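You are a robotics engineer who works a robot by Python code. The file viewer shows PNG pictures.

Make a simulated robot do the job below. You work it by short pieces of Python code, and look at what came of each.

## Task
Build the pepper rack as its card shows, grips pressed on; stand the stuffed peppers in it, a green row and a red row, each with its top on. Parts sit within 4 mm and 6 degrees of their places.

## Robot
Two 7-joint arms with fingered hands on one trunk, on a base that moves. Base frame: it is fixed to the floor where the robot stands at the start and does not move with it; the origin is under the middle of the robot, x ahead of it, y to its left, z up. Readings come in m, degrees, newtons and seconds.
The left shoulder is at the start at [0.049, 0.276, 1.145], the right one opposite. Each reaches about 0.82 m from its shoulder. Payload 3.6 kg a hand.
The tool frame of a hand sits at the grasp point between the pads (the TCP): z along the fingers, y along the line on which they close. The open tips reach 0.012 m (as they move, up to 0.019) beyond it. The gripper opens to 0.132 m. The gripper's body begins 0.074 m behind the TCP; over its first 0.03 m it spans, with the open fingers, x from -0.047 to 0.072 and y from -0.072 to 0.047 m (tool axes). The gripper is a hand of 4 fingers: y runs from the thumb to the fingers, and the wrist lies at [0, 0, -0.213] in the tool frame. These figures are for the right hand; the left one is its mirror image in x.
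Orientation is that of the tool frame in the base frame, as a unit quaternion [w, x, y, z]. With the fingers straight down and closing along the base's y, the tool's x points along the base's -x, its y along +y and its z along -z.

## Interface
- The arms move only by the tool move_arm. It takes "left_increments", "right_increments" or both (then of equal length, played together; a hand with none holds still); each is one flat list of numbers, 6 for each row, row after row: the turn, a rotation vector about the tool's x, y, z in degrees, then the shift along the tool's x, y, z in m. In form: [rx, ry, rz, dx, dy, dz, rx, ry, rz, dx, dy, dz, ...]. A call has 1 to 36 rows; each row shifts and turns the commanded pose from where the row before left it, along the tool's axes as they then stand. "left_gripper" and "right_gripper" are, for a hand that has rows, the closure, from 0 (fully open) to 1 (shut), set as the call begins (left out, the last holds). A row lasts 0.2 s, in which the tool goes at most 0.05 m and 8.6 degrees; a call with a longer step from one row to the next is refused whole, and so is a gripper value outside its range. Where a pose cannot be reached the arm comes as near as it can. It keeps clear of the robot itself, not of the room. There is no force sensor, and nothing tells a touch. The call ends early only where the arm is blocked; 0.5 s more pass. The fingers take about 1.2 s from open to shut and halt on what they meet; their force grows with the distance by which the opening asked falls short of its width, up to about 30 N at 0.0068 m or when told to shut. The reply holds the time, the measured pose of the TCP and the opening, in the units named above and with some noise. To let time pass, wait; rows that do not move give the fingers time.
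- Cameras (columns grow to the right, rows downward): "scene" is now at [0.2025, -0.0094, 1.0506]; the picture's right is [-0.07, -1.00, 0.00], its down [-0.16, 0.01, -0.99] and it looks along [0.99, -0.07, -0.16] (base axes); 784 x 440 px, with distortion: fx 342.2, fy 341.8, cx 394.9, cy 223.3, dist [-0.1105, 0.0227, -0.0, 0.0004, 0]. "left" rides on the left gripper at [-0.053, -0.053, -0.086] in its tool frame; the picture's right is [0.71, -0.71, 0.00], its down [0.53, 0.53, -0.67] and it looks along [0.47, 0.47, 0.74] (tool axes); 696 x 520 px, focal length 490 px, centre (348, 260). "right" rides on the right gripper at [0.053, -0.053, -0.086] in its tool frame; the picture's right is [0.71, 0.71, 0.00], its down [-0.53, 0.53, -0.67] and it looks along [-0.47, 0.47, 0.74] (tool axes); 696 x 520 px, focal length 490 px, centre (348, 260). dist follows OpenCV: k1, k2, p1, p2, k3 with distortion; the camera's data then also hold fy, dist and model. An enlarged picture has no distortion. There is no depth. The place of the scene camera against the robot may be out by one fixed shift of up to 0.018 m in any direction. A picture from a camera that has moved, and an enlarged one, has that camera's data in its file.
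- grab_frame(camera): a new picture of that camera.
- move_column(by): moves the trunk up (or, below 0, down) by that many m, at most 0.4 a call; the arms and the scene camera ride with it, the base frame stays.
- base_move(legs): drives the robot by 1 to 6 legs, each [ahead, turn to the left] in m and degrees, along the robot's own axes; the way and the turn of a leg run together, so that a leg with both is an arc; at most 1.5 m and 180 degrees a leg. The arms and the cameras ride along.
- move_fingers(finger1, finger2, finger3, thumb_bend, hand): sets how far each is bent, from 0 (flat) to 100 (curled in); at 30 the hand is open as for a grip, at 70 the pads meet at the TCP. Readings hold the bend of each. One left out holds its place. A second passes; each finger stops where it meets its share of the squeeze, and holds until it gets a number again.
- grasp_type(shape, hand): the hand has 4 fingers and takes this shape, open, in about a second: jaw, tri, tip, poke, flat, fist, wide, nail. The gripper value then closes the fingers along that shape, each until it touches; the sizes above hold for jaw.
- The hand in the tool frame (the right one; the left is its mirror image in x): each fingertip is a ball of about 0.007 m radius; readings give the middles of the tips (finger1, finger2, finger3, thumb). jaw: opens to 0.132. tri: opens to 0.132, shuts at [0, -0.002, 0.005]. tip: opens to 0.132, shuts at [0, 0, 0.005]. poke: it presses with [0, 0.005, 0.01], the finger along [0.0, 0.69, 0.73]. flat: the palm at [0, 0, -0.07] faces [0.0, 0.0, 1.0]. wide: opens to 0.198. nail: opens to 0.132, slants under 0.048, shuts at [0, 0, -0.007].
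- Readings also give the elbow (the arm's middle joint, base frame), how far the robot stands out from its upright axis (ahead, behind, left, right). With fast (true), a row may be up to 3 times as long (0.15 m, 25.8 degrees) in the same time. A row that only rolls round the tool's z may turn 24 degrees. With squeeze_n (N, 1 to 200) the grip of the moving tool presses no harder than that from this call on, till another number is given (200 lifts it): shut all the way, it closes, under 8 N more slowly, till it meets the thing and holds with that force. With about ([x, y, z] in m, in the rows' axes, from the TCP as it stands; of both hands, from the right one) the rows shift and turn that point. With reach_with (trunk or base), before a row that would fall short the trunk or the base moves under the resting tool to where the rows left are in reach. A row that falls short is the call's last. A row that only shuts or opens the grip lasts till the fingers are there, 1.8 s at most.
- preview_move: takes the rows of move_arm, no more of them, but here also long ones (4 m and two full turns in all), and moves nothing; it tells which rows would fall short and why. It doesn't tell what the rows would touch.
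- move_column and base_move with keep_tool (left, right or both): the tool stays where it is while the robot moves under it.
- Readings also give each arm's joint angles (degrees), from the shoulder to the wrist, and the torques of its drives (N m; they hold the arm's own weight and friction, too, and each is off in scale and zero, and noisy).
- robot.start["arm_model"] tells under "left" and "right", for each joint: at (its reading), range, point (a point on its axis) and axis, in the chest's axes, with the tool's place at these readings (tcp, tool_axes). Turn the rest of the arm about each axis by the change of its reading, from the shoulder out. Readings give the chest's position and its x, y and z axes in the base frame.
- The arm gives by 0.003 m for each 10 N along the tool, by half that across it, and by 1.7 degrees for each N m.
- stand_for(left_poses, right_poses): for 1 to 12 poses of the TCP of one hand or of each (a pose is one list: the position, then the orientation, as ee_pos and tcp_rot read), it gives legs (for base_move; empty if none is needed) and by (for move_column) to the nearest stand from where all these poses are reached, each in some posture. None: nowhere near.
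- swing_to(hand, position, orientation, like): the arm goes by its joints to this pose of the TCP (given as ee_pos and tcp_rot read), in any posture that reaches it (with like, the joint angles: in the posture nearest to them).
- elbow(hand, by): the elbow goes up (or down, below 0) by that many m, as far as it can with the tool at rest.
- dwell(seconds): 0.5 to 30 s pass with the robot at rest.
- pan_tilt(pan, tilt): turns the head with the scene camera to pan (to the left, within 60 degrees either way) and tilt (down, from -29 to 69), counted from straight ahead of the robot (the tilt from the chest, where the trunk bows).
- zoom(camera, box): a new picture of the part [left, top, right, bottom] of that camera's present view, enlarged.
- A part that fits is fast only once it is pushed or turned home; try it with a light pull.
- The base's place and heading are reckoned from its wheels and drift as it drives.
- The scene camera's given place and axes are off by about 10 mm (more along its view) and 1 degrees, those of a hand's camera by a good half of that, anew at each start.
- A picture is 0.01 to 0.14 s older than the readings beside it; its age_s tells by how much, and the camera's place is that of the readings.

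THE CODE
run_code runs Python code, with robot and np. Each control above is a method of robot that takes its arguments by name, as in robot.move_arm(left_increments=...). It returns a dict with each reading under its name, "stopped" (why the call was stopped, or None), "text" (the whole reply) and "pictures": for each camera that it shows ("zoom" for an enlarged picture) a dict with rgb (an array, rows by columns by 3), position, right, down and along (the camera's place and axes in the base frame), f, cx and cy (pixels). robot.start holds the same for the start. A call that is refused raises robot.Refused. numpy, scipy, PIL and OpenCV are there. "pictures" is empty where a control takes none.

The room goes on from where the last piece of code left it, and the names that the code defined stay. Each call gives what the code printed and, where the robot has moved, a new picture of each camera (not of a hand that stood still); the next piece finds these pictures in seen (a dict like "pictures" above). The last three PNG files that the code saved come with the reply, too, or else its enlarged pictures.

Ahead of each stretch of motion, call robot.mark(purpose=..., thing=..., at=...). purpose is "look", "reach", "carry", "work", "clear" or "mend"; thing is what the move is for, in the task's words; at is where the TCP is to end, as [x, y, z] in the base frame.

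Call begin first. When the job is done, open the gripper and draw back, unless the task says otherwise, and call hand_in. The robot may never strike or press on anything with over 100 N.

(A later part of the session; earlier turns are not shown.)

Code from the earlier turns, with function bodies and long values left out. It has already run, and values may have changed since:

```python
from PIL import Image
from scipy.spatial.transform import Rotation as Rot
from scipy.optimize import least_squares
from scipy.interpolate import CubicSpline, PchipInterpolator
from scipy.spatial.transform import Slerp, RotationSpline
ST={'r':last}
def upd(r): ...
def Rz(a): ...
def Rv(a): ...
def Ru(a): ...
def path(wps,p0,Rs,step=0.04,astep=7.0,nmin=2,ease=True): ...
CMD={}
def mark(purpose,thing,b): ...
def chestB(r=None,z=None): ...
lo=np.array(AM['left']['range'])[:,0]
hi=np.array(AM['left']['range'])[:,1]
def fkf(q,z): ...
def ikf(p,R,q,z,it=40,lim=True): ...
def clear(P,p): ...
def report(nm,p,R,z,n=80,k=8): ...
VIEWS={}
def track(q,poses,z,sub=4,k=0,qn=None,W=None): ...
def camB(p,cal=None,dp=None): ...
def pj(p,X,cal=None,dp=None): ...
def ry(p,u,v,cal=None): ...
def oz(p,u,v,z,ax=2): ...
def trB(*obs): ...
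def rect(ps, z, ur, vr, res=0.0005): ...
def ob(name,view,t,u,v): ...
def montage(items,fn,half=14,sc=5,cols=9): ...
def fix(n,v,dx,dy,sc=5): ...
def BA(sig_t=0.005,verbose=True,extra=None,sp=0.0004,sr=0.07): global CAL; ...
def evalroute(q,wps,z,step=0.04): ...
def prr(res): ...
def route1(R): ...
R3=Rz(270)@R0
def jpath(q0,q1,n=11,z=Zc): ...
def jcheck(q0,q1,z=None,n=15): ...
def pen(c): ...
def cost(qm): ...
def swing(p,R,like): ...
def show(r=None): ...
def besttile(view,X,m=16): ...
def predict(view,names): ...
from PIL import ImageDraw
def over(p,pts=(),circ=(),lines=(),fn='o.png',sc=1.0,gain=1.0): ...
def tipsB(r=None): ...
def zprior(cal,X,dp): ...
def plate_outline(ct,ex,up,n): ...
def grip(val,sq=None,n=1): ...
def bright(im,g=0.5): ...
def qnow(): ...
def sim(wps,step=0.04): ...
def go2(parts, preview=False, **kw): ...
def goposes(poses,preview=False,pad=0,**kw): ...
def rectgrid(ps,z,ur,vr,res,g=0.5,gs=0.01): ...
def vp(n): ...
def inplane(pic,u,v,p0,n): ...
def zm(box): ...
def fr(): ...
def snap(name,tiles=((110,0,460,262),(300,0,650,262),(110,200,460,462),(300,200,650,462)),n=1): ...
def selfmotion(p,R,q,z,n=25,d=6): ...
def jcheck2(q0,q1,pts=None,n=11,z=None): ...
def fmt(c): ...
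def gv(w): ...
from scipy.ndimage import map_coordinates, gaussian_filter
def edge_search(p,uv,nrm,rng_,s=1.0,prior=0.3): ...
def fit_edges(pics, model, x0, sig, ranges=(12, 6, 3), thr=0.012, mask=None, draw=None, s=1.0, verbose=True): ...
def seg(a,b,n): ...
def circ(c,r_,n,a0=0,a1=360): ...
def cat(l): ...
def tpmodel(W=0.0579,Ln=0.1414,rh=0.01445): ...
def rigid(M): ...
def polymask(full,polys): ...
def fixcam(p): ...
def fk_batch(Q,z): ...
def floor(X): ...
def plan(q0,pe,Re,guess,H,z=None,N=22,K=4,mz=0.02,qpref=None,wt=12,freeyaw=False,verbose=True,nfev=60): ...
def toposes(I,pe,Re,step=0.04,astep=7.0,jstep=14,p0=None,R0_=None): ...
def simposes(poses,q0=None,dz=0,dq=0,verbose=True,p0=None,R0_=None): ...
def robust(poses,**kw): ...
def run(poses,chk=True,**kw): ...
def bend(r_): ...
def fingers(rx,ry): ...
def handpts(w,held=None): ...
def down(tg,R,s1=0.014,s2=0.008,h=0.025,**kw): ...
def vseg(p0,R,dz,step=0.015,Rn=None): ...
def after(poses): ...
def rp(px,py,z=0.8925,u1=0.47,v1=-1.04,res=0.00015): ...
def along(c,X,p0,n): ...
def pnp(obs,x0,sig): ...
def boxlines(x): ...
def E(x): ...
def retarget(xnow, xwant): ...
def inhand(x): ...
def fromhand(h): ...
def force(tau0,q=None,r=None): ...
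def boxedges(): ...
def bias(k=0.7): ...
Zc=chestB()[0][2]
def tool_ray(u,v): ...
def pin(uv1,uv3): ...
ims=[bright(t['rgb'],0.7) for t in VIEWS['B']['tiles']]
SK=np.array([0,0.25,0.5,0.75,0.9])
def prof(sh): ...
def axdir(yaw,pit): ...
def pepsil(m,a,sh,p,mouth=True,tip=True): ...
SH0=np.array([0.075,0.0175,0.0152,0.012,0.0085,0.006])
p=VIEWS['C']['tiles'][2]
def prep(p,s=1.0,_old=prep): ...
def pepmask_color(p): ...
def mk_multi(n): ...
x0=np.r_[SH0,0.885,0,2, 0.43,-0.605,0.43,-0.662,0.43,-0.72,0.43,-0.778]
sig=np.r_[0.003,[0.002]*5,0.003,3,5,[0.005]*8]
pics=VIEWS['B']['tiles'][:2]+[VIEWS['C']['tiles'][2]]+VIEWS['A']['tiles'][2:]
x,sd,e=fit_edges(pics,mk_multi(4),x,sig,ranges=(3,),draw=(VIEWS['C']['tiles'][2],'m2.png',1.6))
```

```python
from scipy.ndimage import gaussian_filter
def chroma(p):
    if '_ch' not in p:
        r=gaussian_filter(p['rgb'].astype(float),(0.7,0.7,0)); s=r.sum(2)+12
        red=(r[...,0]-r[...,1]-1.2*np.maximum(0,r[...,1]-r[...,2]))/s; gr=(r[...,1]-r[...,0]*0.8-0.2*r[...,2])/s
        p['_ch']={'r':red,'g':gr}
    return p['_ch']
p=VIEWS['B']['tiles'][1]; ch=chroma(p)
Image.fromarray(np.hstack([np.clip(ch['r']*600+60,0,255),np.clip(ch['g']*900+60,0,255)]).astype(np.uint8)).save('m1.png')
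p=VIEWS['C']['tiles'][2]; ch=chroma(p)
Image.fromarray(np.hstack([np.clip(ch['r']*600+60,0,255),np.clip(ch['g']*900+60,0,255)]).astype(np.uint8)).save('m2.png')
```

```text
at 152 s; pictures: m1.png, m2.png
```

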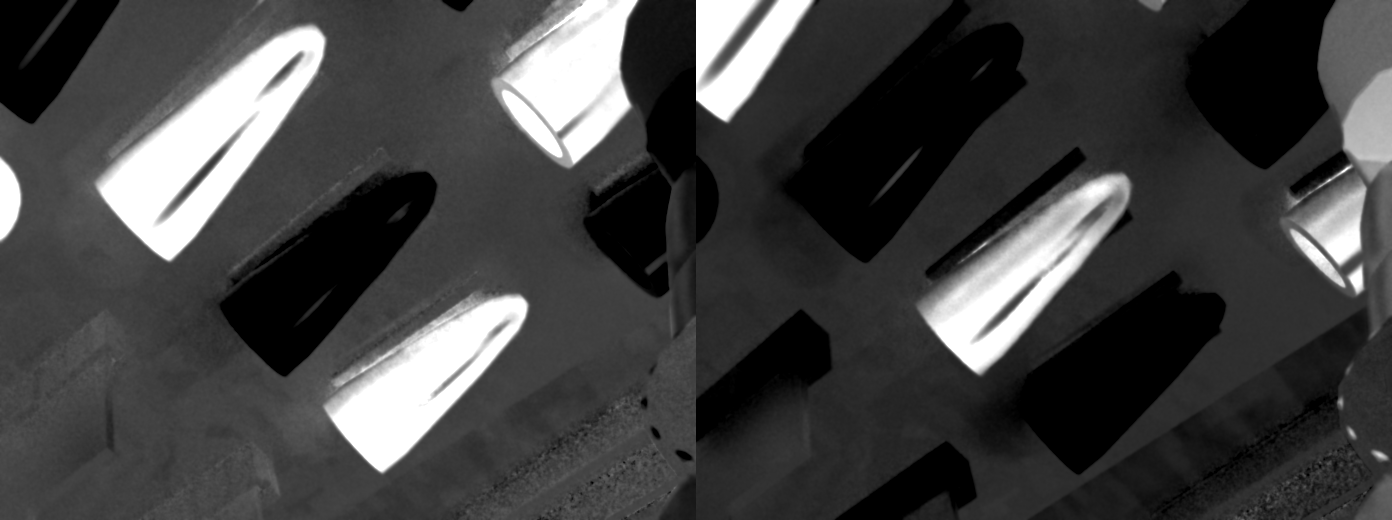

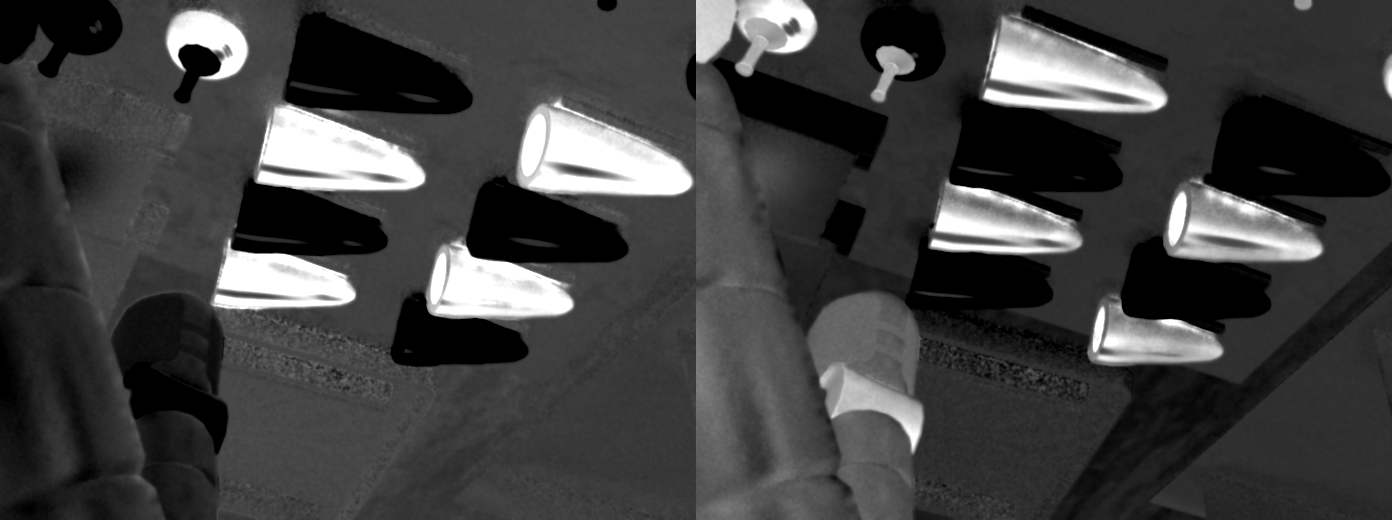

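```python
def chroma(p):
    if '_ch2' not in p:
        r=gaussian_filter(p['rgb'].astype(float),(0.7,0.7,0)); s=r.sum(2)+12
        red=(r[...,0]-r[...,1]-1.2*np.maximum(0,r[...,1]-r[...,2])); gr=(r[...,1]-np.maximum(r[...,0],r[...,2]))
        p['_ch2']={'r':(red,red/s),'g':(gr*1.6,1.6*gr/s)}
    return p['_ch2']
def pepsil(m,a,sh,p,mouth=True,tip=True):
    C=camB(p)[0]; s,r,dr=prof(sh); c=m+s[:,None]*a; w=c-C; wa=w@a; wp=w-wa[:,None]*a; n=np.linalg.norm(wp,axis=1); e1=wp/n[:,None]; e2=np.cross(a,e1)
    co=np.clip((dr*wa-r)/n,-1,1); si=np.sqrt(1-co**2); P=[];T=[];N=[]
    for sg in (1,-1):
        e=co[:,None]*e1+sg*si[:,None]*e2; X=c+r[:,None]*e; P.append(X); T.append(X+0.001*(a+dr[:,None]*e)); N.append(X+0.001*(e-dr[:,None]*a))
    if mouth:
        vis=mouth=='far' or (mouth is True and (m-C)@a>0.0)
        t=np.radians(np.linspace(-75,75,20)+(0 if vis else 180))
        e=np.cos(t)[:,None]*e1[0]+np.sin(t)[:,None]*e2[0]; et=np.cross(a,e); X=m+sh[1]*e; P.append(X); T.append(X+0.001*et); N.append(X-0.001*a)
    if tip:
        rt=0.0042; ct=m+(sh[0]-rt)*a; w=ct-C; w/=np.linalg.norm(w); f1=a-w*(a@w); f1/=np.linalg.norm(f1); f2=np.cross(w,f1); t=np.radians(np.linspace(-30,30,5))[:,None]
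        d=np.cos(t)*f1+np.sin(t)*f2; X=ct+rt*d; P.append(X); T.append(X+0.001*(-np.sin(t)*f1+np.cos(t)*f2)); N.append(X+0.001*d)
    return np.vstack(P),np.vstack(T),np.vstack(N)
def fit_col(pics,model,x0,sig,ranges=(14,7,3),draw=None,verbose=True,mask=None,xs=None):
    # model(x,p)->P,T,N,col(array of 'r'/'g')
    x0=np.array(x0,float); x=x0.copy() if xs is None else np.array(xs,float); sig=np.array(sig,float)
    for rg in ranges:
        data=[]
        for p in pics:
            P,T,N,col=model(x,p); uv=pj(p,P); tg=pj(p,T)-uv; tg/=np.linalg.norm(tg,axis=1)[:,None]+1e-12; nr=np.stack([-tg[:,1],tg[:,0]],1)
            nr*=np.sign(((pj(p,N)-uv)*nr).sum(1)+1e-12)[:,None]
            h,w=p['rgb'].shape[:2]; r_=max(2,rg*p['f']/1000); ok=(uv[:,0]>r_+4)&(uv[:,0]<w-r_-4)&(uv[:,1]>r_+4)&(uv[:,1]<h-r_-4)
            if mask is not None: ok&=mask(p,P,uv)
            t=np.arange(-r_-4,r_+4.01,0.25); S=uv[:,None]+t[None,:,None]*nr[:,None]; ch=chroma(p)
            f=lambda k:np.where((col=='r')[:,None],map_coordinates(ch['r'][k],[S[...,1],S[...,0]],order=1,mode='nearest'),map_coordinates(ch['g'][k],[S[...,1],S[...,0]],order=1,mode='nearest'))
            A=f(0); Bn=f(1); g=-np.gradient(A,0.25,axis=1)[:,16:-16]; good=(Bn[:,4:-28]>0.09)&(Bn[:,28:-4]<0.075); tt=t[16:-16]
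            sc=np.where(good,g*(1-0.3*(tt/r_)**2),0); i=sc.argmax(1); ar=np.arange(len(i)); ok&=(sc[ar,i]>2.0)&(np.abs(tt[i])<r_-0.3)
            # drop edges against the fingers (blue/teal)
            Q=uv+(tt[i]+4)[:,None]*nr; o=p['rgb'][np.clip(Q[:,1].round().astype(int),0,h-1),np.clip(Q[:,0].round().astype(int),0,w-1)].astype(float)
            ok&=~(o[:,2]>o[:,0]*1.15+4)
            idx=np.where(ok)[0]
            if len(idx): data.append((p,idx,uv[idx]+tt[i][idx,None]*nr[idx],nr[idx]))
        def res(x_): return np.concatenate([((pj(p,model(x_,p)[0][i])-m)*nr).sum(1)*1000/p['f'] for p,i,m,nr in data]+[(x_-x0)/sig])
        so=least_squares(res,x,loss='cauchy',f_scale=max(0.8,rg/5),x_scale=sig,max_nfev=25); x=so.x
    e=so.fun[:-len(x)]; sd=np.sqrt(np.abs(np.diag(np.linalg.pinv((so.jac*sig).T@(so.jac*sig)))))*sig
    if verbose: print('fit',x,'\n sd',sd,'n',len(e),'inl',int((np.abs(e)<1.5).sum()),'med',np.median(np.abs(e)).round(2))
    for dr in (draw or []):
        p=dr[0]; sc=dr[2] if len(dr)>2 else 1.5
        im=Image.fromarray(bright(p['rgb'],0.75)).resize((int(696*sc),int(520*sc)),Image.BICUBIC); d=ImageDraw.Draw(im)
        for a_,b_ in (pj(p,model(x,p)[0])+0.5)*sc-0.5: d.ellipse([a_-1,b_-1,a_+1,b_+1],fill=(255,255,0))
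        im.save(dr[1])
    return x,sd,e
def catm(L,cols):
    return tuple(np.vstack([l[k] for l in L]) for k in range(3))+(np.concatenate([[c]*len(l[0]) for l,c in zip(L,cols)]),)
def model8(x,p):
    sh=x[:6]; L=[pepsil(np.r_[x[9+2*i:11+2*i],x[6]],axdir(x[7],x[8]),sh,p) for i in range(8)]
    return catm(L,'rgrggrgr')
x0=np.r_[0.072,0.017,0.0155,0.0128,0.0095,0.0065,0.884,0,6, 0.43,-0.5997,0.43,-0.658,0.429,-0.716,0.429,-0.774, 0.329,-0.5997,0.329,-0.658,0.329,-0.716,0.329,-0.774]
sig=np.r_[0.003,[0.002]*5,0.003,3,5,[0.005]*16]
pics=VIEWS['B']['tiles'][:2]+VIEWS['C']['tiles'][2:]+VIEWS['A']['tiles'][3:]
x,sd,e=fit_col(pics,model8,x0,sig,ranges=(18,9,4),draw=[(VIEWS['B']['tiles'][1],'m1.png',1.6),(VIEWS['C']['tiles'][2],'m2.png',1.6)])
X8=x.copy()
```

```text
fit [ 0.0721  0.0175  0.0159  0.013   0.0099  0.0072  0.886  -1.1493  9.3001  0.4295 -0.5994  0.4292 -0.6581  0.4289 -0.7156  0.4283 -0.7742  0.3288
 -0.5991  0.3287 -0.6569  0.3283 -0.7154  0.3281 -0.773 ] 
 sd [0.0001 0.0001 0.     0.     0.     0.0001 0.0001 0.1365 0.1336 0.0001 0.0001 0.0001 0.0001 0.0001 0.0001 0.0001 0.0001 0.0001 0.0002 0.0001 0.0002
 0.0001 0.0002 0.0001 0.0001] n 1664 inl 1322 med 0.55
at 152 s; pictures: m1.png, m2.png
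```

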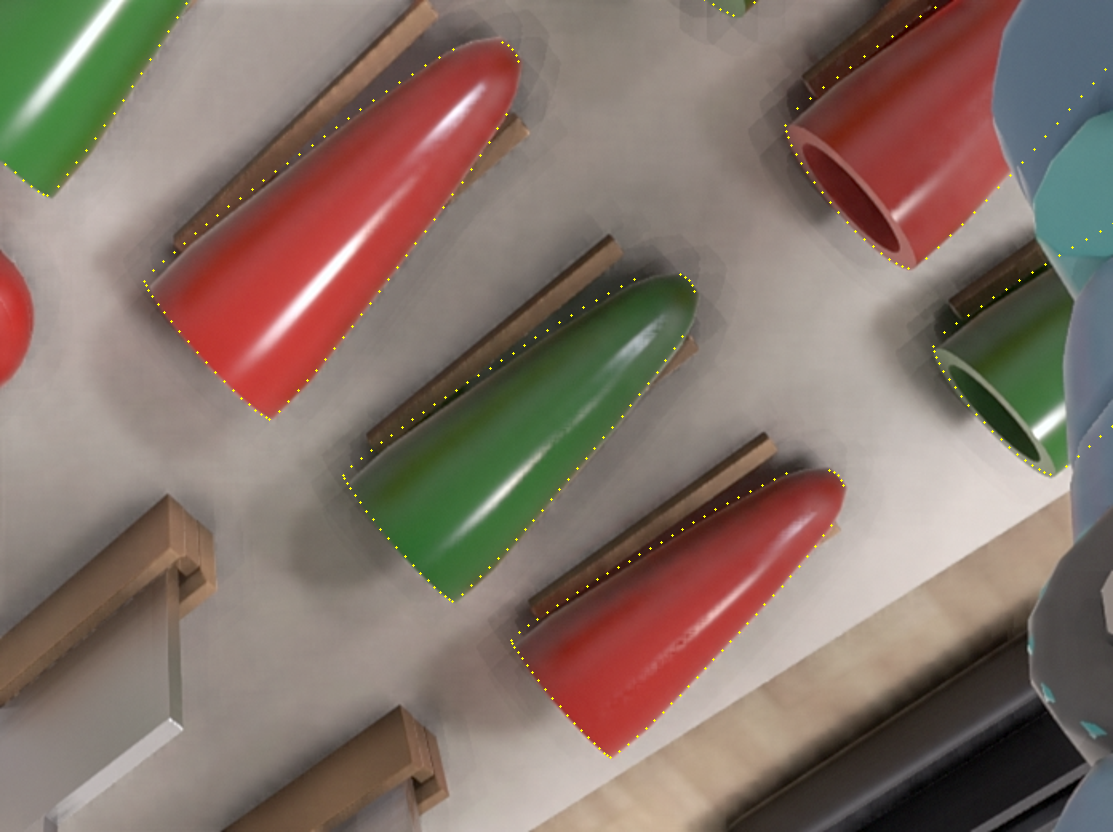

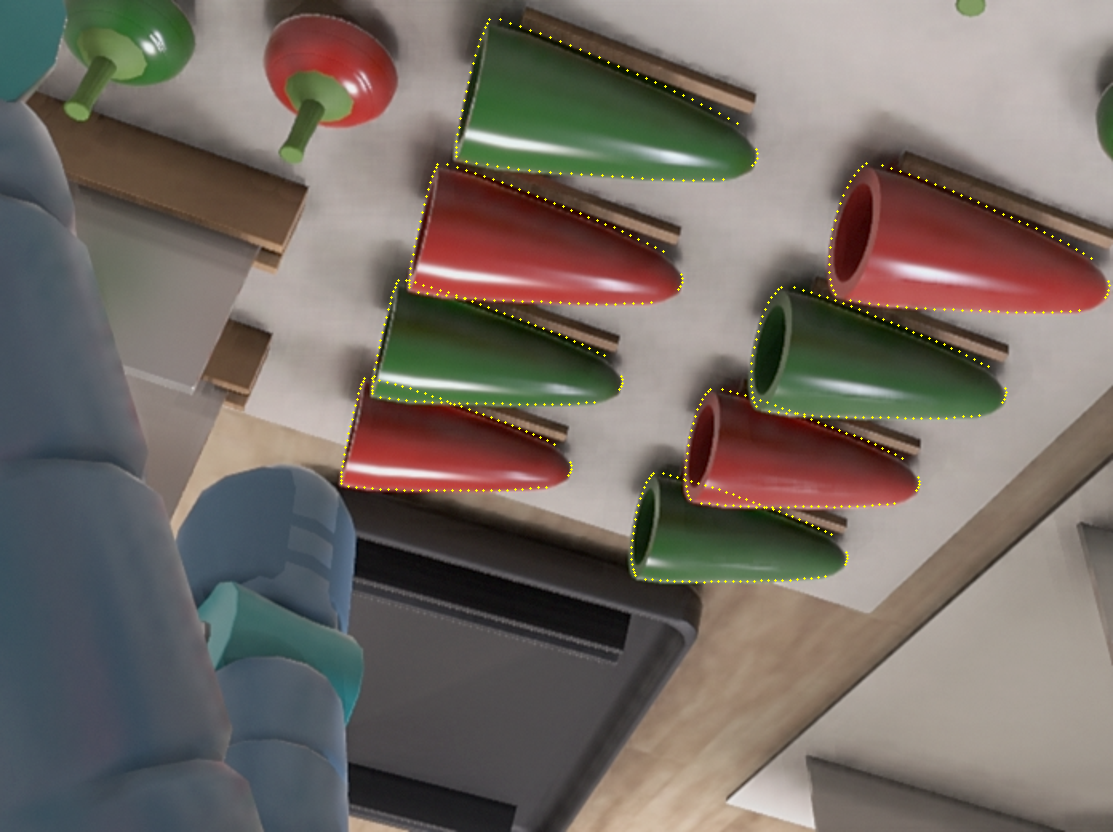

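```python
SH=np.array([0.072,0.0170,0.0153,0.0124,0.0094,0.0068])
print(Rv(15)@R3, Zc, chestB()[0])
PEP={}
for i in range(8): PEP[i]=np.r_[X8[9+2*i],X8[10+2*i]+0.013,0.885]
PCOL='rgrggrgr'
q0=qnow()
for th in (0,15):
  for yaw in (0,180):
    print('theta',th,'yaw',yaw)
    for i in range(8):
        Rg=Rv(th)@Rz(yaw)@R3; pg=PEP[i]+[-0.008,0,0.005]
        sg=1 if yaw==0 else -1
        wps=[[(np.array([0.36,-0.488,1.0]),CMD['R']),(np.array([(0.36+pg[0])/2,(-0.488+pg[1])/2,0.99]),Rv(th/2)@Rz(-45 if yaw==0 else -135)@R3),(pg+[0,0,0.05],Rg)],(pg,Rg)]
        r=evalroute(q0,wps,Zc); q,mar,dq,err,cl,el=r[1]
        print('  ',i,q.round(0),'mar',round(min(r[0][1],mar)),'dq',round(r[0][2]),'err',round(max(err,r[0][3]),3),cl.round(3),el.round(2),'sv',np.linalg.svd(fkf(q,Zc)[3])[1][-1].round(3))
```

```text
[[ 0.9659 -0.     -0.2588]
 [-0.     -1.      0.    ]
 [-0.2588  0.     -0.9659]] 1.2756 [-0.2111 -0.6843  1.2711]
theta 0 yaw 0
   0 [-15. 113. -94. 107.  71.  19.  13.] mar 21 dq 10 err 0.0 [0.102 0.133 0.073] [ 0.37 -0.68  1.37] sv 0.036
   1 [-23. 115. -76. 110.  62.  11.  27.] mar 17 dq 11 err 0.0 [0.104 0.134 0.062] [ 0.37 -0.69  1.38] sv 0.021
   2 [-51. 119. -41. 109.  46.   7.  50.] mar 15 dq 12 err 0.0 [0.11  0.134 0.06 ] [ 0.36 -0.72  1.39] sv 0.021
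   3 [-66. 124. -21. 107.  21.   7.  84.] mar 0 dq 14 err 0.0 [0.114 0.135 0.068] [ 0.36 -0.76  1.39] sv 0.045
   4 [  -4.  113. -108.  127.  120.   24.  -42.] mar 12 dq 6 err 0.0 [0.101 0.184 0.065] [ 0.37 -0.68  1.37] sv 0.043
   5 [-14. 116. -86. 130. 145.  17. -60.] mar 8 dq 11 err 0.0 [0.103 0.188 0.053] [ 0.37 -0.69  1.38] sv 0.032
   6 [-53. 120. -38. 129. 164.  15. -66.] mar 0 dq 14 err 0.0 [0.107 0.193 0.051] [ 0.36 -0.73  1.39] sv 0.031
   7 [-66. 130. -19. 127. 164.  12. -54.] mar 0 dq 15 err 0.003 [0.107 0.21  0.055] [ 0.34 -0.78  1.39] sv 0.057
theta 0 yaw 180
   0 [   7.  113. -116.  107.   68.   18. -166.] mar 6 dq 6 err 0.0 [0.102 0.134 0.068] [ 0.37 -0.68  1.37] sv 0.034
   1 [   4.  115. -102.  110.   51.    9. -145.] mar 17 dq 5 err 0.0 [0.103 0.134 0.058] [ 0.37 -0.68  1.38] sv 0.018
   2 [ -34.  117.  -56.  110.   21.    5. -107.] mar 15 dq 7 err 0.0 [0.106 0.134 0.056] [ 0.37 -0.71  1.39] sv 0.018
   3 [-65. 124. -21. 107.  17.   7. -93.] mar 1 dq 10 err 0.0 [0.112 0.135 0.059] [ 0.36 -0.76  1.39] sv 0.044
   4 [  36.  114. -147.  125.  -60.  -21.  -45.] mar 0 dq 30 err 0.004 [0.105 0.187 0.053] [ 0.37 -0.67  1.38] sv 0.038
   5 [  50.  120. -147.  128.  -11.  -13.  -93.] mar 0 dq 28 err 0.0 [0.108 0.196 0.069] [ 0.36 -0.65  1.39] sv 0.031
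   6 [  63.  121. -146.  129.   34.  -19. -133.] mar 1 dq 19 err 0.0 [0.107 0.195 0.061] [ 0.36 -0.64  1.38] sv 0.034
   7 [  26.  115. -101.  130.   46.  -21. -132.] mar 7 dq 8 err 0.0 [0.104 0.186 0.062] [ 0.37 -0.69  1.38] sv 0.037
theta 15 yaw 0
   0 [-27. 109. -80.  93.  26.  35.  57.] mar 22 dq 13 err 0.0 [0.101 0.078 0.094] [ 0.38 -0.68  1.35] sv 0.065
   1 [-39. 111. -59.  96.  15.  31.  73.] mar 20 dq 14 err 0.0 [0.104 0.079 0.083] [ 0.37 -0.69  1.36] sv 0.054
   2 [-61. 113. -28.  95.   4.  30.  90.] mar 5 dq 15 err 0.0 [0.11  0.079 0.081] [ 0.37 -0.7   1.37] sv 0.033
   3 [-65. 109.  -9.  93. -23.  33. 118.] mar 0 dq 17 err 0.0 [0.11  0.079 0.084] [ 0.37 -0.69  1.36] sv 0.018
   4 [-23. 112. -87. 116.  54.  21.  26.] mar 20 dq 10 err 0.0 [0.102 0.179 0.075] [ 0.37 -0.68  1.37] sv 0.04
   5 [-35. 115. -65. 118.  43.  15.  44.] mar 17 dq 11 err 0.0 [0.106 0.179 0.064] [ 0.37 -0.7   1.38] sv 0.03
   6 [-59. 120. -33. 118.  37.  13.  60.] mar 7 dq 12 err 0.0 [0.112 0.18  0.062] [ 0.36 -0.73  1.38] sv 0.032
   7 [-66. 124. -18. 115.  19.  13.  86.] mar 0 dq 14 err 0.0 [0.114 0.18  0.069] [ 0.36 -0.76  1.38] sv 0.045
theta 15 yaw 180
   0 [  -6.  109. -102.   93.   27.   35. -124.] mar 22 dq 5 err 0.0 [0.099 0.078 0.091] [ 0.38 -0.68  1.35] sv 0.068
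   1 [ -11.  111.  -87.   96.   12.   31. -106.] mar 19 dq 5 err 0.0 [0.101 0.079 0.08 ] [ 0.37 -0.69  1.36] sv 0.06
   2 [-19. 112. -68.  97.  -3.  30. -86.] mar 17 dq 6 err 0.0 [0.102 0.079 0.076] [ 0.37 -0.69  1.37] sv 0.056
   3 [-31. 110. -45.  95. -20.  32. -65.] mar 15 dq 8 err 0.0 [0.102 0.08  0.08 ] [ 0.38 -0.69  1.36] sv 0.052
   4 [   2.  112. -112.  116.   50.   20. -152.] mar 20 dq 5 err 0.0 [0.101 0.179 0.069] [ 0.37 -0.68  1.37] sv 0.038
   5 [  -6.  115.  -93.  119.   32.   13. -128.] mar 17 dq 5 err 0.0 [0.103 0.179 0.059] [ 0.37 -0.69  1.38] sv 0.028
   6 [-31. 116. -57. 119.   9.  11. -96.] mar 14 dq 7 err 0.0 [0.106 0.18  0.056] [ 0.37 -0.71  1.39] sv 0.025
   7 [-61. 121. -21. 116.   4.  12. -80.] mar 5 dq 10 err 0.0 [0.111 0.18  0.057] [ 0.36 -0.74  1.38] sv 0.036
at 152 s; pictures: none, as the robot has not moved
```

```python
def Rpick(th,ro=9,yaw=0): return Rz(yaw)@Rv(th)@Ru(-ro)@Rz(180)@R3
print(Rpick(5).round(3))
for th in (0,5,10):
    print('theta',th)
    for i in range(8):
        Rg=Rpick(th); pg=PEP[i]+[-0.008,0,0.005]
        wps=[[(np.array([0.36,-0.488,1.0]),CMD['R']),(pg+[0,0,0.06],Rg)],(pg,Rg),[(pg+[-0.012,0,0.025],Rg),(pg+[-0.058,0,0.05],Rpick(0,0))]]
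        r=evalroute(q0,wps,Zc); q,mar,dq,err,cl,el=r[1]
        print('  ',i,q.round(0),'mar',[round(x[1]) for x in r],'dq',[round(x[2]) for x in r],'err',round(max(x[3] for x in r),3),cl.round(3),'sv',np.linalg.svd(fkf(q,Zc)[3])[1][-1].round(3),r[2][0].round(0))
```

```text
[[-0.996 -0.014 -0.086]
 [ 0.     0.988 -0.156]
 [ 0.087 -0.156 -0.984]]
theta 0
   0 [  31.  109. -147.  102.   73.   34. -172.] mar [6, 0, 0] dq [7, 27, 11] err 0.003 [0.101 0.131 0.075] sv 0.058 [  33.  130. -137.  123.   62.    6. -172.]
   1 [   6.  114. -110.  108.   72.   23. -168.] mar [16, 4, 0] dq [7, 7, 15] err 0.0 [0.102 0.134 0.058] sv 0.042 [  24.  129. -118.  127.   70.   -1. -172.]
   2 [   6.  115.  -99.  110.   65.   13. -157.] mar [17, 15, 15] dq [7, 8, 8] err 0.0 [0.103 0.134 0.052] sv 0.025 [  -1.  127.  -87.  128.   59.   -2. -148.]
   3 [ -15.  115.  -69.  110.   41.    6. -127.] mar [15, 20, 16] dq [12, 6, 13] err 0.0 [0.103 0.135 0.052] sv 0.014 [ -34.  131.  -49.  126.   41.    1. -116.]
   4 [  39.  122. -147.  119.   63.   18. -172.] mar [0, 0, 0] dq [33, 8, 104] err 0.048 [0.109 0.192 0.047] sv 0.037 [  29.  126. -143.  141.  -47.  -23.  -68.]
   5 [  42.  116. -147.  126.  -66.  -23.  -40.] mar [0, 0, 0] dq [30, 70, 58] err 0.0 [0.107 0.19  0.059] sv 0.041 [  53.  137. -146.  144.   20.  -22. -133.]
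   6 [  56.  120. -147.  129.  -26.  -14.  -76.] mar [0, 0, 0] dq [32, 61, 52] err 0.004 [0.107 0.195 0.077] sv 0.031 [  74.  142. -147.  144.   49.  -38. -156.]
   7 [ -66.  132.  -27.  122.  100.   21. -172.] mar [0, 0, 0] dq [59, 9, 9] err 0.04 [0.116 0.2   0.078] sv 0.037 [ -66.  147.  -27.  134.  111.   22. -172.]
theta 5
   0 [   1.  109. -116.  100.   63.   36. -160.] mar [18, 12, 0] dq [7, 5, 18] err 0.0 [0.099 0.115 0.081] sv 0.067 [  33.  130. -137.  123.   62.    6. -172.]
   1 [   2.  113. -105.  104.   55.   26. -150.] mar [21, 22, 0] dq [7, 5, 17] err 0.0 [0.101 0.116 0.064] sv 0.049 [  24.  129. -118.  127.   70.   -1. -172.]
   2 [  -3.  114.  -90.  106.   42.   18. -133.] mar [18, 22, 16] dq [7, 5, 9] err 0.0 [0.102 0.116 0.057] sv 0.036 [  -4.  127.  -84.  128.   42.   -2. -131.]
   3 [ -22.  115.  -62.  106.   20.   14. -105.] mar [16, 21, 16] dq [11, 6, 9] err 0.0 [0.103 0.116 0.057] sv 0.027 [-34. 131. -49. 126.  23.   0. -99.]
   4 [  34.  116. -147.  116.   66.   26. -172.] mar [0, 0, 0] dq [20, 8, 104] err 0.03 [0.106 0.188 0.051] sv 0.043 [  29.  126. -143.  141.  -47.  -23.  -68.]
   5 [  47.  121. -147.  121.   66.   12. -172.] mar [0, 0, 0] dq [18, 13, 37] err 0.018 [0.11  0.199 0.049] sv 0.026 [  53.  137. -146.  144.   21.  -22. -134.]
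   6 [  57.  121. -147.  125.  -43.   -6.  -59.] mar [0, 0, 0] dq [8, 96, 66] err 0.004 [0.11  0.196 0.05 ] sv 0.025 [-66. 141. -33. 144. -42. -31. -30.]
   7 [  63.  119. -142.  125.   37.   -8. -132.] mar [8, 5, 0] dq [7, 21, 26] err 0.0 [0.109 0.191 0.053] sv 0.021 [  78.  130. -142.  144.   51.  -42. -145.]
theta 10
   0 [  -1.  108. -114.   95.   52.   40. -149.] mar [21, 23, 1] dq [6, 5, 29] err 0.0 [0.098 0.097 0.088] sv 0.075 [  33.  130. -137.  123.   61.    6. -171.]
   1 [  -1.  112. -102.  100.   42.   31. -137.] mar [21, 25, 10] dq [6, 5, 17] err 0.0 [0.101 0.097 0.071] sv 0.06 [  24.  129. -118.  127.   61.   -0. -162.]
   2 [  -6.  113.  -87.  102.   30.   25. -120.] mar [19, 23, 16] dq [7, 5, 12] err 0.0 [0.102 0.098 0.064] sv 0.049 [  -5.  127.  -83.  128.   32.   -1. -120.]
   3 [-18. 113. -65. 101.  11.  21. -96.] mar [17, 23, 16] dq [10, 6, 9] err 0.0 [0.102 0.098 0.063] sv 0.04 [-34. 131. -49. 126.  11.   0. -86.]
   4 [  31.  111. -147.  114.   67.   32. -172.] mar [1, 0, 0] dq [7, 20, 104] err 0.019 [0.103 0.182 0.067] sv 0.051 [  29.  126. -143.  141.  -46.  -23.  -68.]
   5 [  40.  116. -144.  119.   69.   19. -172.] mar [11, 0, 0] dq [7, 32, 22] err 0.0 [0.104 0.189 0.053] sv 0.033 [  55.  138. -147.  144.   24.  -23. -138.]
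   6 [  15.  116. -108.  123.   73.   11. -168.] mar [14, 4, 0] dq [7, 11, 42] err 0.006 [0.104 0.189 0.047] sv 0.021 [  78.  147. -147.  144.   53.  -42. -164.]
   7 [   4.  115.  -86.  123.   51.    3. -139.] mar [13, 15, 0] dq [11, 6, 49] err 0.0 [0.103 0.188 0.047] sv 0.009 [  78.  130. -142.  144.   51.  -42. -145.]
at 152 s; pictures: none, as the robot has not moved
```

```python
def Rpick(th,ro=9,yw=180,yaw=0): return Rz(yaw)@Rv(th)@Ru(-ro)@Rz(yw)@R3
def family(p,R,z=None):
    z=Zc if z is None else z; out=[]
    for g in ([-10,112,-90,110,40,25,-120],[-30,112,-70,110,40,20,40],[-10,112,-90,110,-40,-20,-40],[-10,115,-90,120,130,20,-40]):
        q,e,P=ikf(p,R,np.array(g,float),z)
        if e<1e-4 and q[2]<0 and not any(np.abs(q-o).max()<8 for o in out): out+=selfmotion(p,R,q,z,n=25,d=8)
    return [q for q in out if q[2]<0]
for yw in (0,180):
  for ro in (9,-9):
    for th in (5,15):
        s=''
        for i in (0,3,4,5,6,7):
            Rg=Rpick(th,ro,yw); pg=PEP[i]+[-0.008,0,0.005]; best=None
            ps=path([(pg+[-0.012,0,0.025],Rg),(pg+[-0.04,0,0.05],Rg),(pg+[-0.04,0,0.075],Rg)],pg,Rg,0.02)
            for q in family(pg,Rg)[::2]:
                o=track(q,ps,Zc,sub=1); Q=np.array([q]+[x[0] for x in o]); mar=np.minimum(Q-lo,hi-Q).min(); sv=min(np.linalg.svd(fkf(qq,Zc)[3])[1][-1] for qq in Q)
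                cl=np.array([clear(x[2],pp[0]) for x,pp in zip(o,ps)]).min(0); sc=min(mar/12,sv/0.035,cl[0]/0.05,cl[2]/0.03)
                if best is None or sc>best[0]: best=(sc,q,mar,sv)
            s+='\n     %d %s mar %d sv %.3f'%(i,best[1].round(0),best[2],best[3]) if best else '\n none'
        print('yw',yw,'ro',ro,'th',th,s)
```

```text
yw 0 ro 9 th 5 
     0 [-27. 109. -87. 100.  63.  35.  20.] mar 24 sv 0.065
     3 [-53. 117. -33. 104.  38.  16.  60.] mar 12 sv 0.029
     4 [  16.  110. -135.  120.   89.   34.  -15.] mar 9 sv 0.050
     5 [  29.  115. -134.  124.   95.   21.  -18.] mar 5 sv 0.019
     6 [-62. 120. -36. 125. 110.  22. -16.] mar 2 sv 0.038
     7 [-55. 121. -31. 125. 124.  13. -24.] mar 2 sv 0.026
yw 0 ro 9 th 15 
     0 [-32. 106. -80.  90.  42.  43.  43.] mar 26 sv 0.078
     3 [  28.  111. -110.   96.    3.   29.   89.] mar 20 sv 0.055
     4 [   5.  109. -122.  113.   62.   34.   14.] mar 16 sv 0.058
     5 [  26.  114. -130.  116.   53.   23.   26.] mar 12 sv 0.039
     6 [-52. 117. -45. 118.  62.  21.  31.] mar 9 sv 0.039
     7 [-56. 119. -31. 117.  51.  15.  49.] mar 10 sv 0.031
yw 0 ro -9 th 5 
     0 [-21. 113. -82. 104.  15.  14.  70.] mar 19 sv 0.027
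     3 [ 27. 111. -97. 104. 116. -31. -23.] mar 21 sv 0.057
     4 [-61. 116. -45. 124. 129.  11. -41.] mar 4 sv 0.020
     5 [  55.  120. -144.  125.   63.  -16.   18.] mar 2 sv 0.029
     6 [  66.  119. -144.  125.   72.  -26.   14.] mar 2 sv 0.045
     7 [-41. 114. -28. 122.  87. -25.  16.] mar 6 sv 0.019
yw 0 ro -9 th 15 
     0 [-17. 110. -85.  95.   2.  30.  81.] mar 21 sv 0.055
     3 [  30.  108. -102.   94.  139.  -40.  -47.] mar 24 sv 0.073
     4 [-52. 114. -52. 117.  29.  12.  56.] mar 11 sv 0.023
     5 [  42.  117. -132.  118.  -53.   16.  135.] mar 9 sv 0.031
     6 [  53.  116. -132.  118.  114.  -24.  -26.] mar 10 sv 0.045
     7 [-35. 112. -35. 115. 121. -28. -20.] mar 13 sv 0.042
yw 180 ro 9 th 5 
     0 [ -18.  109.  -97.  100. -117.  -36.   20.] mar 24 sv 0.066
     3 [ -54.  117.  -33.  104.   38.   16. -120.] mar 12 sv 0.029
     4 [  16.  110. -134.  120.  -91.  -34.  -15.] mar 9 sv 0.050
     5 [  31.  115. -136.  124.   95.   20.  162.] mar 5 sv 0.017
     6 [-53. 118. -44. 126. -70. -20. -18.] mar 2 sv 0.035
     7 [-60. 122. -28. 125. -59. -14. -19.] mar 2 sv 0.029
yw 180 ro 9 th 15 
     0 [ -29.  106.  -83.   91. -138.  -43.   42.] mar 25 sv 0.079
     3 [  28.  111. -111.   96.    3.   29.  -91.] mar 20 sv 0.055
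     4 [   4.  109. -121.  113. -118.  -34.   14.] mar 16 sv 0.058
     5 [  30.  114. -134.  116.   52.   23. -153.] mar 12 sv 0.039
     6 [ -47.  116.  -49.  118. -120.  -20.   32.] mar 9 sv 0.038
     7 [ -56.  119.  -31.  117.   51.   15. -131.] mar 10 sv 0.031
yw 180 ro -9 th 5 
     0 [ -21.  113.  -82.  104.   15.   14. -110.] mar 19 sv 0.027
     3 [ 27. 111. -97. 104. -64.  31. -23.] mar 21 sv 0.057
     4 [  40.  117. -143.  124.    5.   -6. -108.] mar 4 sv 0.019
     5 [  41.  118. -132.  126.   58.  -14. -156.] mar 2 sv 0.024
     6 [ -62.  124.  -24.  124. -120.    6.   44.] mar 2 sv 0.028
     7 [-35. 114. -34. 123. -93.  26.  16.] mar 6 sv 0.024
yw 180 ro -9 th 15 
     0 [-20. 110. -82.  95.   2.  29. -99.] mar 21 sv 0.055
     3 [  29.  108. -101.   94.  139.  -40.  133.] mar 24 sv 0.073
     4 [ -54.  114.  -51.  117.   30.   12. -124.] mar 11 sv 0.023
     5 [  47.  117. -137.  118.  125.  -17.  137.] mar 9 sv 0.032
     6 [-51. 118. -33. 117. -36.  16. -46.] mar 9 sv 0.029
     7 [-34. 112. -36. 115. -59.  28. -20.] mar 13 sv 0.042
at 152 s; pictures: none, as the robot has not moved
```

```python
print(ST['r']['text'])
```

```text
clock: 152.2
left_ee_pos: [0.9982, -0.105, 0.95]
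left_tcp_rot: [0.0, 0.849, -0.528, 0.01]
left_opening: 0.0408
left_shape: fingers
left_bend: [56.0, 45.0, 57.0, 46.0]
left_fingertips: [[-0.0293, 0.0002, 0.006], [0.0004, 0.0461, 0.0051], [0.0279, -0.0001, 0.0057], [0.0002, -0.0471, 0.0048]]
left_joint angles: [-8.1, 114.7, -125.3, 115.2, 81.8, 41.0, -97.0]
left_joint torques: [-2.7, 10.84, -3.4, -1.15, 0.11, -0.12, 0.06]
left_elbow: [1.0718, -0.275, 1.385]
right_ee_pos: [0.5334, -1.0884, 1.2487]
right_tcp_rot: [-0.001, 0.547, 0.837, 0.001]
right_opening: 0.1319
right_shape: jaw
right_bend: [30.0, 30.0, 30.0, 30.0]
right_fingertips: [[0.0721, 0.0001, 0.0049], [0.0003, 0.0719, 0.0047], [-0.0718, 0.0005, 0.0049], [0.0, -0.073, 0.0051]]
right_joint angles: [88.5, 47.6, -50.0, 72.2, 89.7, -115.3, -45.9]
right_joint torques: [14.37, 4.1, 4.98, 0.14, 0.01, 0.12, -0.17]
right_elbow: [0.3051, -0.9616, 1.338]
trunk travel left (down, up): [-0.548, 0.128]
robot x, y, heading: [0.5446, -0.5016, -66.3]
stands out: [0.61, 0.264, 0.65, 0.482]
chest position: [0.5456, -0.5051, 1.2711]
chest axes: [[0.402, -0.9156, -0.0048], [0.9156, 0.4021, 0.0], [0.002, -0.0044, 1.0]]
head pan, tilt: [60.1, 37.9]
at 152 s; pictures: none, as the robot has not moved
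```

```python
for dz in (0.04,0.08,0.11):
  z=Zc+dz
  for th in (5,15):
    print('dz',dz,'th',th)
    for i in (0,3,4,5,6,7):
        Rg=Rpick(th,9,180); pg=PEP[i]+[-0.008,0,0.005]; best=None
        ps=path([(pg+[-0.012,0,0.025],Rg),(pg+[-0.04,0,0.05],Rg),(pg+[-0.04,0,0.075],Rg),(pg+[-0.0,0.03,0.13],Rg)],pg,Rg,0.02)
        for q in family(pg,Rg,z)[::2]:
            o=track(q,ps,z,sub=1); Q=np.array([q]+[x[0] for x in o]); mar=np.minimum(Q-lo,hi-Q).min(); sv=min(np.linalg.svd(fkf(qq,z)[3])[1][-1] for qq in Q)
            cl=np.array([clear(x[2],pp[0]) for x,pp in zip(o,ps)]).min(0); sc=min(mar/12,sv/0.035,cl[0]/0.05)
            if best is None or sc>best[0]: best=(sc,q,mar,sv,cl,o[-1][2][3])
        print('     %d %s mar %d sv %.3f'%(i,best[1].round(0),best[2],best[3]),best[4].round(3),best[5].round(2))
```

```text
dz 0.04 th 5
     0 [  -7.  102. -107.   95. -114.  -35.   18.] mar 26 sv 0.063 [0.134 0.115 0.022] [ 0.36 -0.69  1.45]
     3 [-19. 107. -62. 101.   4.  11. -93.] mar 15 sv 0.019 [ 0.138  0.116 -0.001] [ 0.33 -0.72  1.5 ]
     4 [   7.  102. -125.  115.  -84.  -36.  -17.] mar 12 sv 0.058 [0.083 0.173 0.005] [ 0.34 -0.67  1.48]
     5 [  21.  105. -128.  119.  -77.  -26.  -21.] mar 7 sv 0.028 [0.083 0.176 0.001] [ 0.32 -0.66  1.51]
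     6 [  44.  107. -140.  120.  116.   17.  149.] mar 5 sv 0.024 [0.082 0.179 0.007] [ 0.29 -0.6   1.51]
     7 [ -50.  105.  -28.  120.   16.   -9. -105.] mar 4 sv 0.017 [ 0.082  0.179 -0.   ] [ 0.31 -0.72  1.52]
dz 0.04 th 15
     0 [ -17.  100.  -95.   85. -137.  -42.   42.] mar 26 sv 0.075 [0.132 0.079 0.038] [ 0.36 -0.69  1.43]
     3 [  8. 104. -91.  92.   7.  28. -94.] mar 20 sv 0.046 [0.135 0.08  0.004] [ 0.34 -0.68  1.48]
     4 [   3.  102. -119.  107. -111.  -35.   11.] mar 19 sv 0.058 [0.108 0.172 0.013] [ 0.35 -0.68  1.47]
     5 [ -23.  106.  -80.  112. -118.  -22.   22.] mar 14 sv 0.042 [0.107 0.177 0.009] [ 0.34 -0.72  1.47]
     6 [ -21.  107.  -71.  114. -129.  -14.   37.] mar 12 sv 0.027 [0.107 0.178 0.002] [ 0.33 -0.74  1.49]
     7 [-35. 106. -45. 113.  -1.   8. -85.] mar 8 sv 0.014 [0.107 0.177 0.01 ] [ 0.31 -0.78  1.49]
dz 0.08 th 5
     0 [   6.   94. -123.   88. -106.  -38.   15.] mar 21 sv 0.062 [0.164 0.115 0.008] [ 0.37 -0.67  1.47]
     3 [-28.  97. -48.  94. -30.  11. -63.] mar 3 sv 0.012 [ 0.171  0.116 -0.008] [ 0.34 -0.77  1.49]
     4 [   2.   95. -118.  109.  -80.  -36.  -18.] mar 16 sv 0.064 [0.083 0.169 0.   ] [ 0.36 -0.67  1.48]
     5 [  15.   97. -122.  113.  -73.  -28.  -22.] mar 11 sv 0.040 [ 0.083  0.17  -0.022] [ 0.35 -0.66  1.51]
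     6 [-39.  97. -48. 114. -27. -10. -70.] mar 9 sv 0.028 [ 0.082  0.174 -0.012] [ 0.35 -0.75  1.5 ]
     7 [  32.   99. -119.  115.  -39.  -13.  -49.] mar 9 sv 0.027 [ 0.082  0.171 -0.021] [ 0.34 -0.65  1.52]
dz 0.08 th 15
     0 [  -2.   92. -113.   78. -130.  -44.   39.] mar 28 sv 0.075 [0.161 0.079 0.026] [ 0.37 -0.67  1.45]
     3 [  14.   97. -100.   85.   13.   27.  -99.] mar 26 sv 0.041 [ 0.168  0.08  -0.01 ] [ 0.36 -0.68  1.49]
     4 [   6.   93. -123.  101. -106.  -36.    9.] mar 21 sv 0.059 [0.108 0.169 0.005] [ 0.36 -0.67  1.47]
     5 [   7.   98. -113.  105. -110.  -25.   15.] mar 18 sv 0.040 [ 0.107  0.17  -0.016] [ 0.35 -0.68  1.49]
     6 [   4.  100.  -98.  108. -120.  -15.   29.] mar 16 sv 0.022 [ 0.107  0.17  -0.023] [ 0.35 -0.7   1.51]
     7 [  -3.  100.  -80.  108.   15.    7. -103.] mar 5 sv 0.009 [ 0.107  0.17  -0.003] [ 0.33 -0.79  1.49]
dz 0.11 th 5
     0 [   1.   89. -116.   83. -106.  -36.   17.] mar 28 sv 0.062 [0.183 0.115 0.007] [ 0.38 -0.67  1.47]
     3 [   4.   95.  -87.   90.   17.   10. -107.] mar 28 sv 0.009 [ 0.182  0.116 -0.032] [ 0.36 -0.7   1.51]
     4 [   0.   89. -116.  104.  -78.  -36.  -18.] mar 20 sv 0.064 [0.083 0.169 0.   ] [ 0.37 -0.67  1.47]
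     5 [  13.   92. -121.  108.  -71.  -29.  -22.] mar 15 sv 0.046 [ 0.083  0.169 -0.027] [ 0.36 -0.67  1.5 ]
     6 [-28.  93. -59. 110. -27. -10. -71.] mar 13 sv 0.034 [ 0.082  0.172 -0.031] [ 0.36 -0.72  1.51]
     7 [ -18.   93.  -61.  110.   16.  -11. -110.] mar 13 sv 0.024 [ 0.082  0.17  -0.037] [ 0.36 -0.71  1.52]
dz 0.11 th 15
     0 [  -2.   86. -114.   73. -128.  -45.   40.] mar 30 sv 0.075 [0.18  0.079 0.022] [ 0.38 -0.67  1.45]
     3 [  11.   92.  -97.   80.   14.   28. -100.] mar 31 sv 0.042 [ 0.19   0.08  -0.017] [ 0.37 -0.69  1.49]
code17:29: RuntimeWarning: divide by zero encountered in scalar divide
  q=q+dq*min(1,25/m)
     4 [   5.   88. -122.   96. -103.  -37.   10.] mar 21 sv 0.061 [0.108 0.169 0.005] [ 0.37 -0.67  1.47]
     5 [  15.   91. -123.  100. -104.  -29.   13.] mar 22 sv 0.042 [ 0.107  0.169 -0.022] [ 0.37 -0.67  1.5 ]
     6 [  17.   93. -114.  102. -110.  -19.   21.] mar 20 sv 0.023 [ 0.107  0.169 -0.033] [ 0.36 -0.68  1.51]
     7 [   5.   94.  -89.  102.   29.    8. -118.] mar 4 sv 0.007 [ 0.107  0.169 -0.024] [ 0.35 -0.76  1.51]
at 152 s; pictures: none, as the robot has not moved
```

```python
Rg=Rpick(5,8,180,-1); pg=PEP[0]+[-0.009,0,0.0035]
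p0=CMD['p'].copy(); R_=CMD['R'].copy()
hov=pg-0.055*Rg[:,2]; print(hov)
ps1=path([(p0+[0,0,0.034],R_)],p0,R_,0.018,5,nmin=1,ease=False)
sl=Slerp([0,1],Rot.from_matrix([R_,Rg]))
ps2=path([(np.array([0.375,-0.505,0.997]),sl(0.22).as_matrix()),(np.array([0.412,-0.565,0.985]),sl(0.72).as_matrix()),(hov,Rg)],ps1[-1][0],R_,0.03,8,ease=True)
poses=ps1+ps2; robust(poses)
H=np.array([(0.045,0,0.0),(-0.045,0,0.0),(0.03,0,0.014),(-0.03,0,0.014),(0,0.05,0.014),(0,-0.05,0.014)])
print([round(float(((p+H@R.T)[:,2]-floor(p+H@R.T)).min()),3) for p,R in poses])
goposes(poses,preview=True)
```

```text
[ 0.4254 -0.5788  0.9428]
  sim n 15 [   0.  118. -116.  104.   53.   37. -155.] mar 17 dq 6 err 0.0001 clr [0.105 0.111 0.041]
  sim n 15 [   4.  117. -119.  103.   53.   37. -155.] mar 17 dq 7 err 0.0001 clr [0.108 0.111 0.038]
  sim n 15 [  -4.  118. -112.  104.   54.   38. -155.] mar 17 dq 6 err 0.0001 clr [0.101 0.111 0.044]
[-0.01, 0.007, 0.011, 0.017, 0.02, 0.019, 0.018, 0.015, 0.014, 0.016, 0.017, 0.012, 0.002, -0.011, -0.018]
15 every row is in reach
at 152 s; pictures: scene
```

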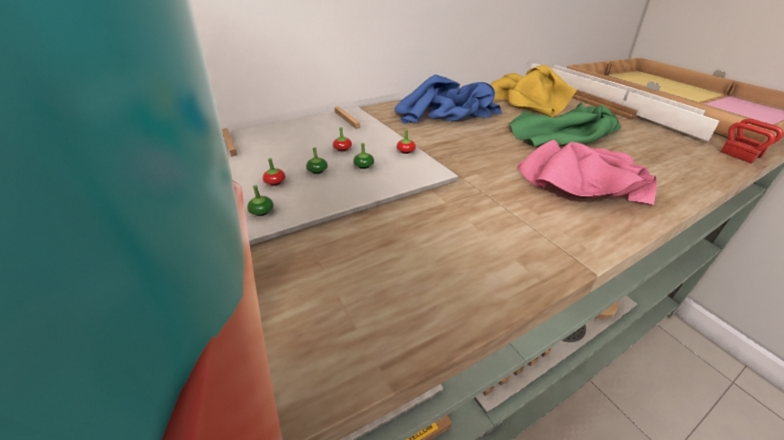

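```python
mark('reach','red pepper',pg)
run(poses); v=snap('P0')
Image.fromarray(bright(v['full']['rgb'],0.7)).resize((1044,780),Image.BICUBIC).save('m1.png')
```

```text
t 155.7 stopped None | tcp [ 0.4273 -0.5785  0.9414] rot vs R3 [  8.06  12.11 178.64] open 0.0395 fingers
  q [-4.4, 118.0, -112.2, 103.2, 53.3, 38.7, -154.4] elbow [ 0.3558 -0.6838  1.398 ] chest [-0.2119 -0.6857  1.2713] bend [57.0, 46.0, 57.0, 46.0]
  tips [[-0.0293, 0.0002, 0.006], [0.0, 0.0465, 0.0043], [0.0279, -0.0001, 0.0057], [-0.0002, -0.0459, 0.0048]] tau [-2.25, 12.68, -2.13, -2.05, 0.01, -0.09, 0.09]
  err [ 0.0019  0.0003 -0.0014] [ 0.2   0.09 -0.14]
at 156 s; pictures: scene, left, m1.png
```

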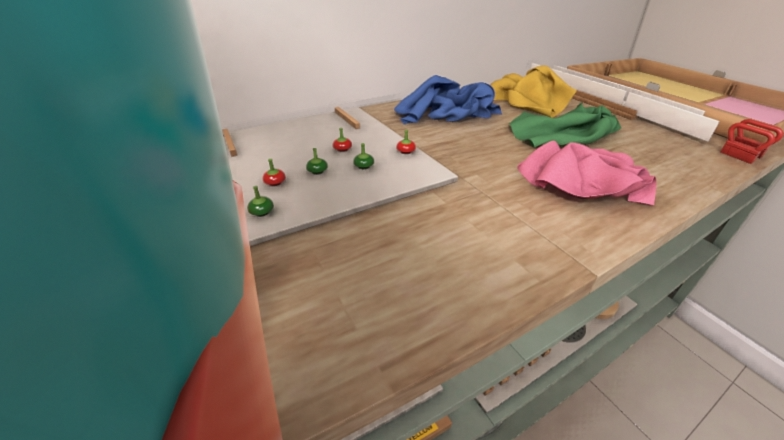

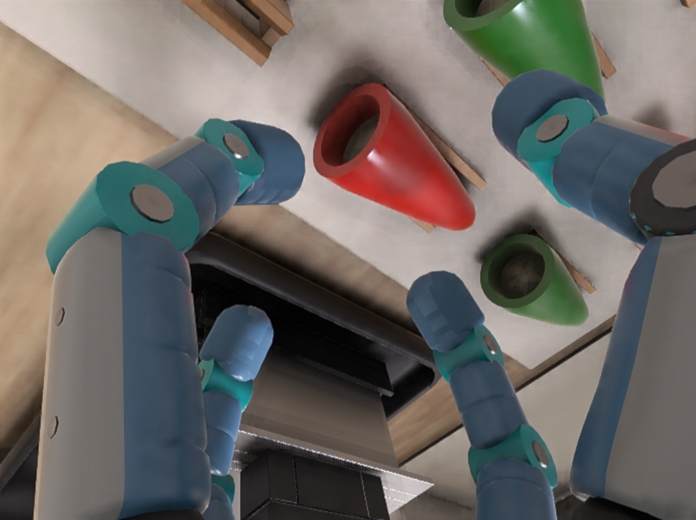

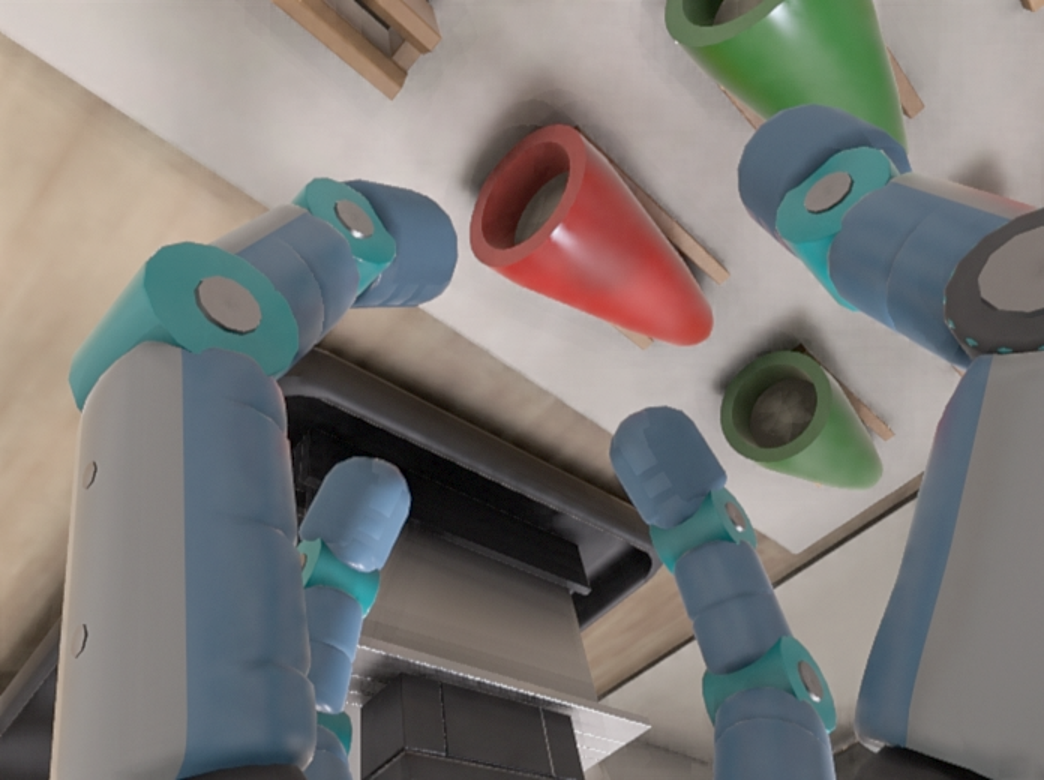

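```python
r=upd(robot.move_fingers(finger1=0,finger3=0,finger2=bend(0.028),thumb_bend=bend(0.0262),hand='left')); show()
v=snap('P0b',tiles=((250,0,600,262),(330,150,680,412),(100,0,450,262)))
```

```text
t 156.9 stopped None | tcp [ 0.4274 -0.5783  0.9418] rot vs R3 [  7.89  12.15 178.87] open 0.0745 fingers
  q [-4.5, 118.1, -112.2, 103.3, 53.3, 38.7, -154.3] elbow [ 0.3603 -0.6808  1.3933] chest [-0.2119 -0.6858  1.2713] bend [18.0, 57.0, 18.0, 58.0]
  tips [[-0.0852, 0.0002, -0.0031], [-0.0002, 0.0276, 0.0052], [0.0854, 0.0, -0.0031], [-0.0003, -0.0256, 0.0049]] tau [-1.48, 12.59, -2.16, -2.11, 0.1, 0.01, 0.1]
at 157 s; pictures: scene, left, 344_zoom.png, 345_zoom.png, 346_zoom.png
```

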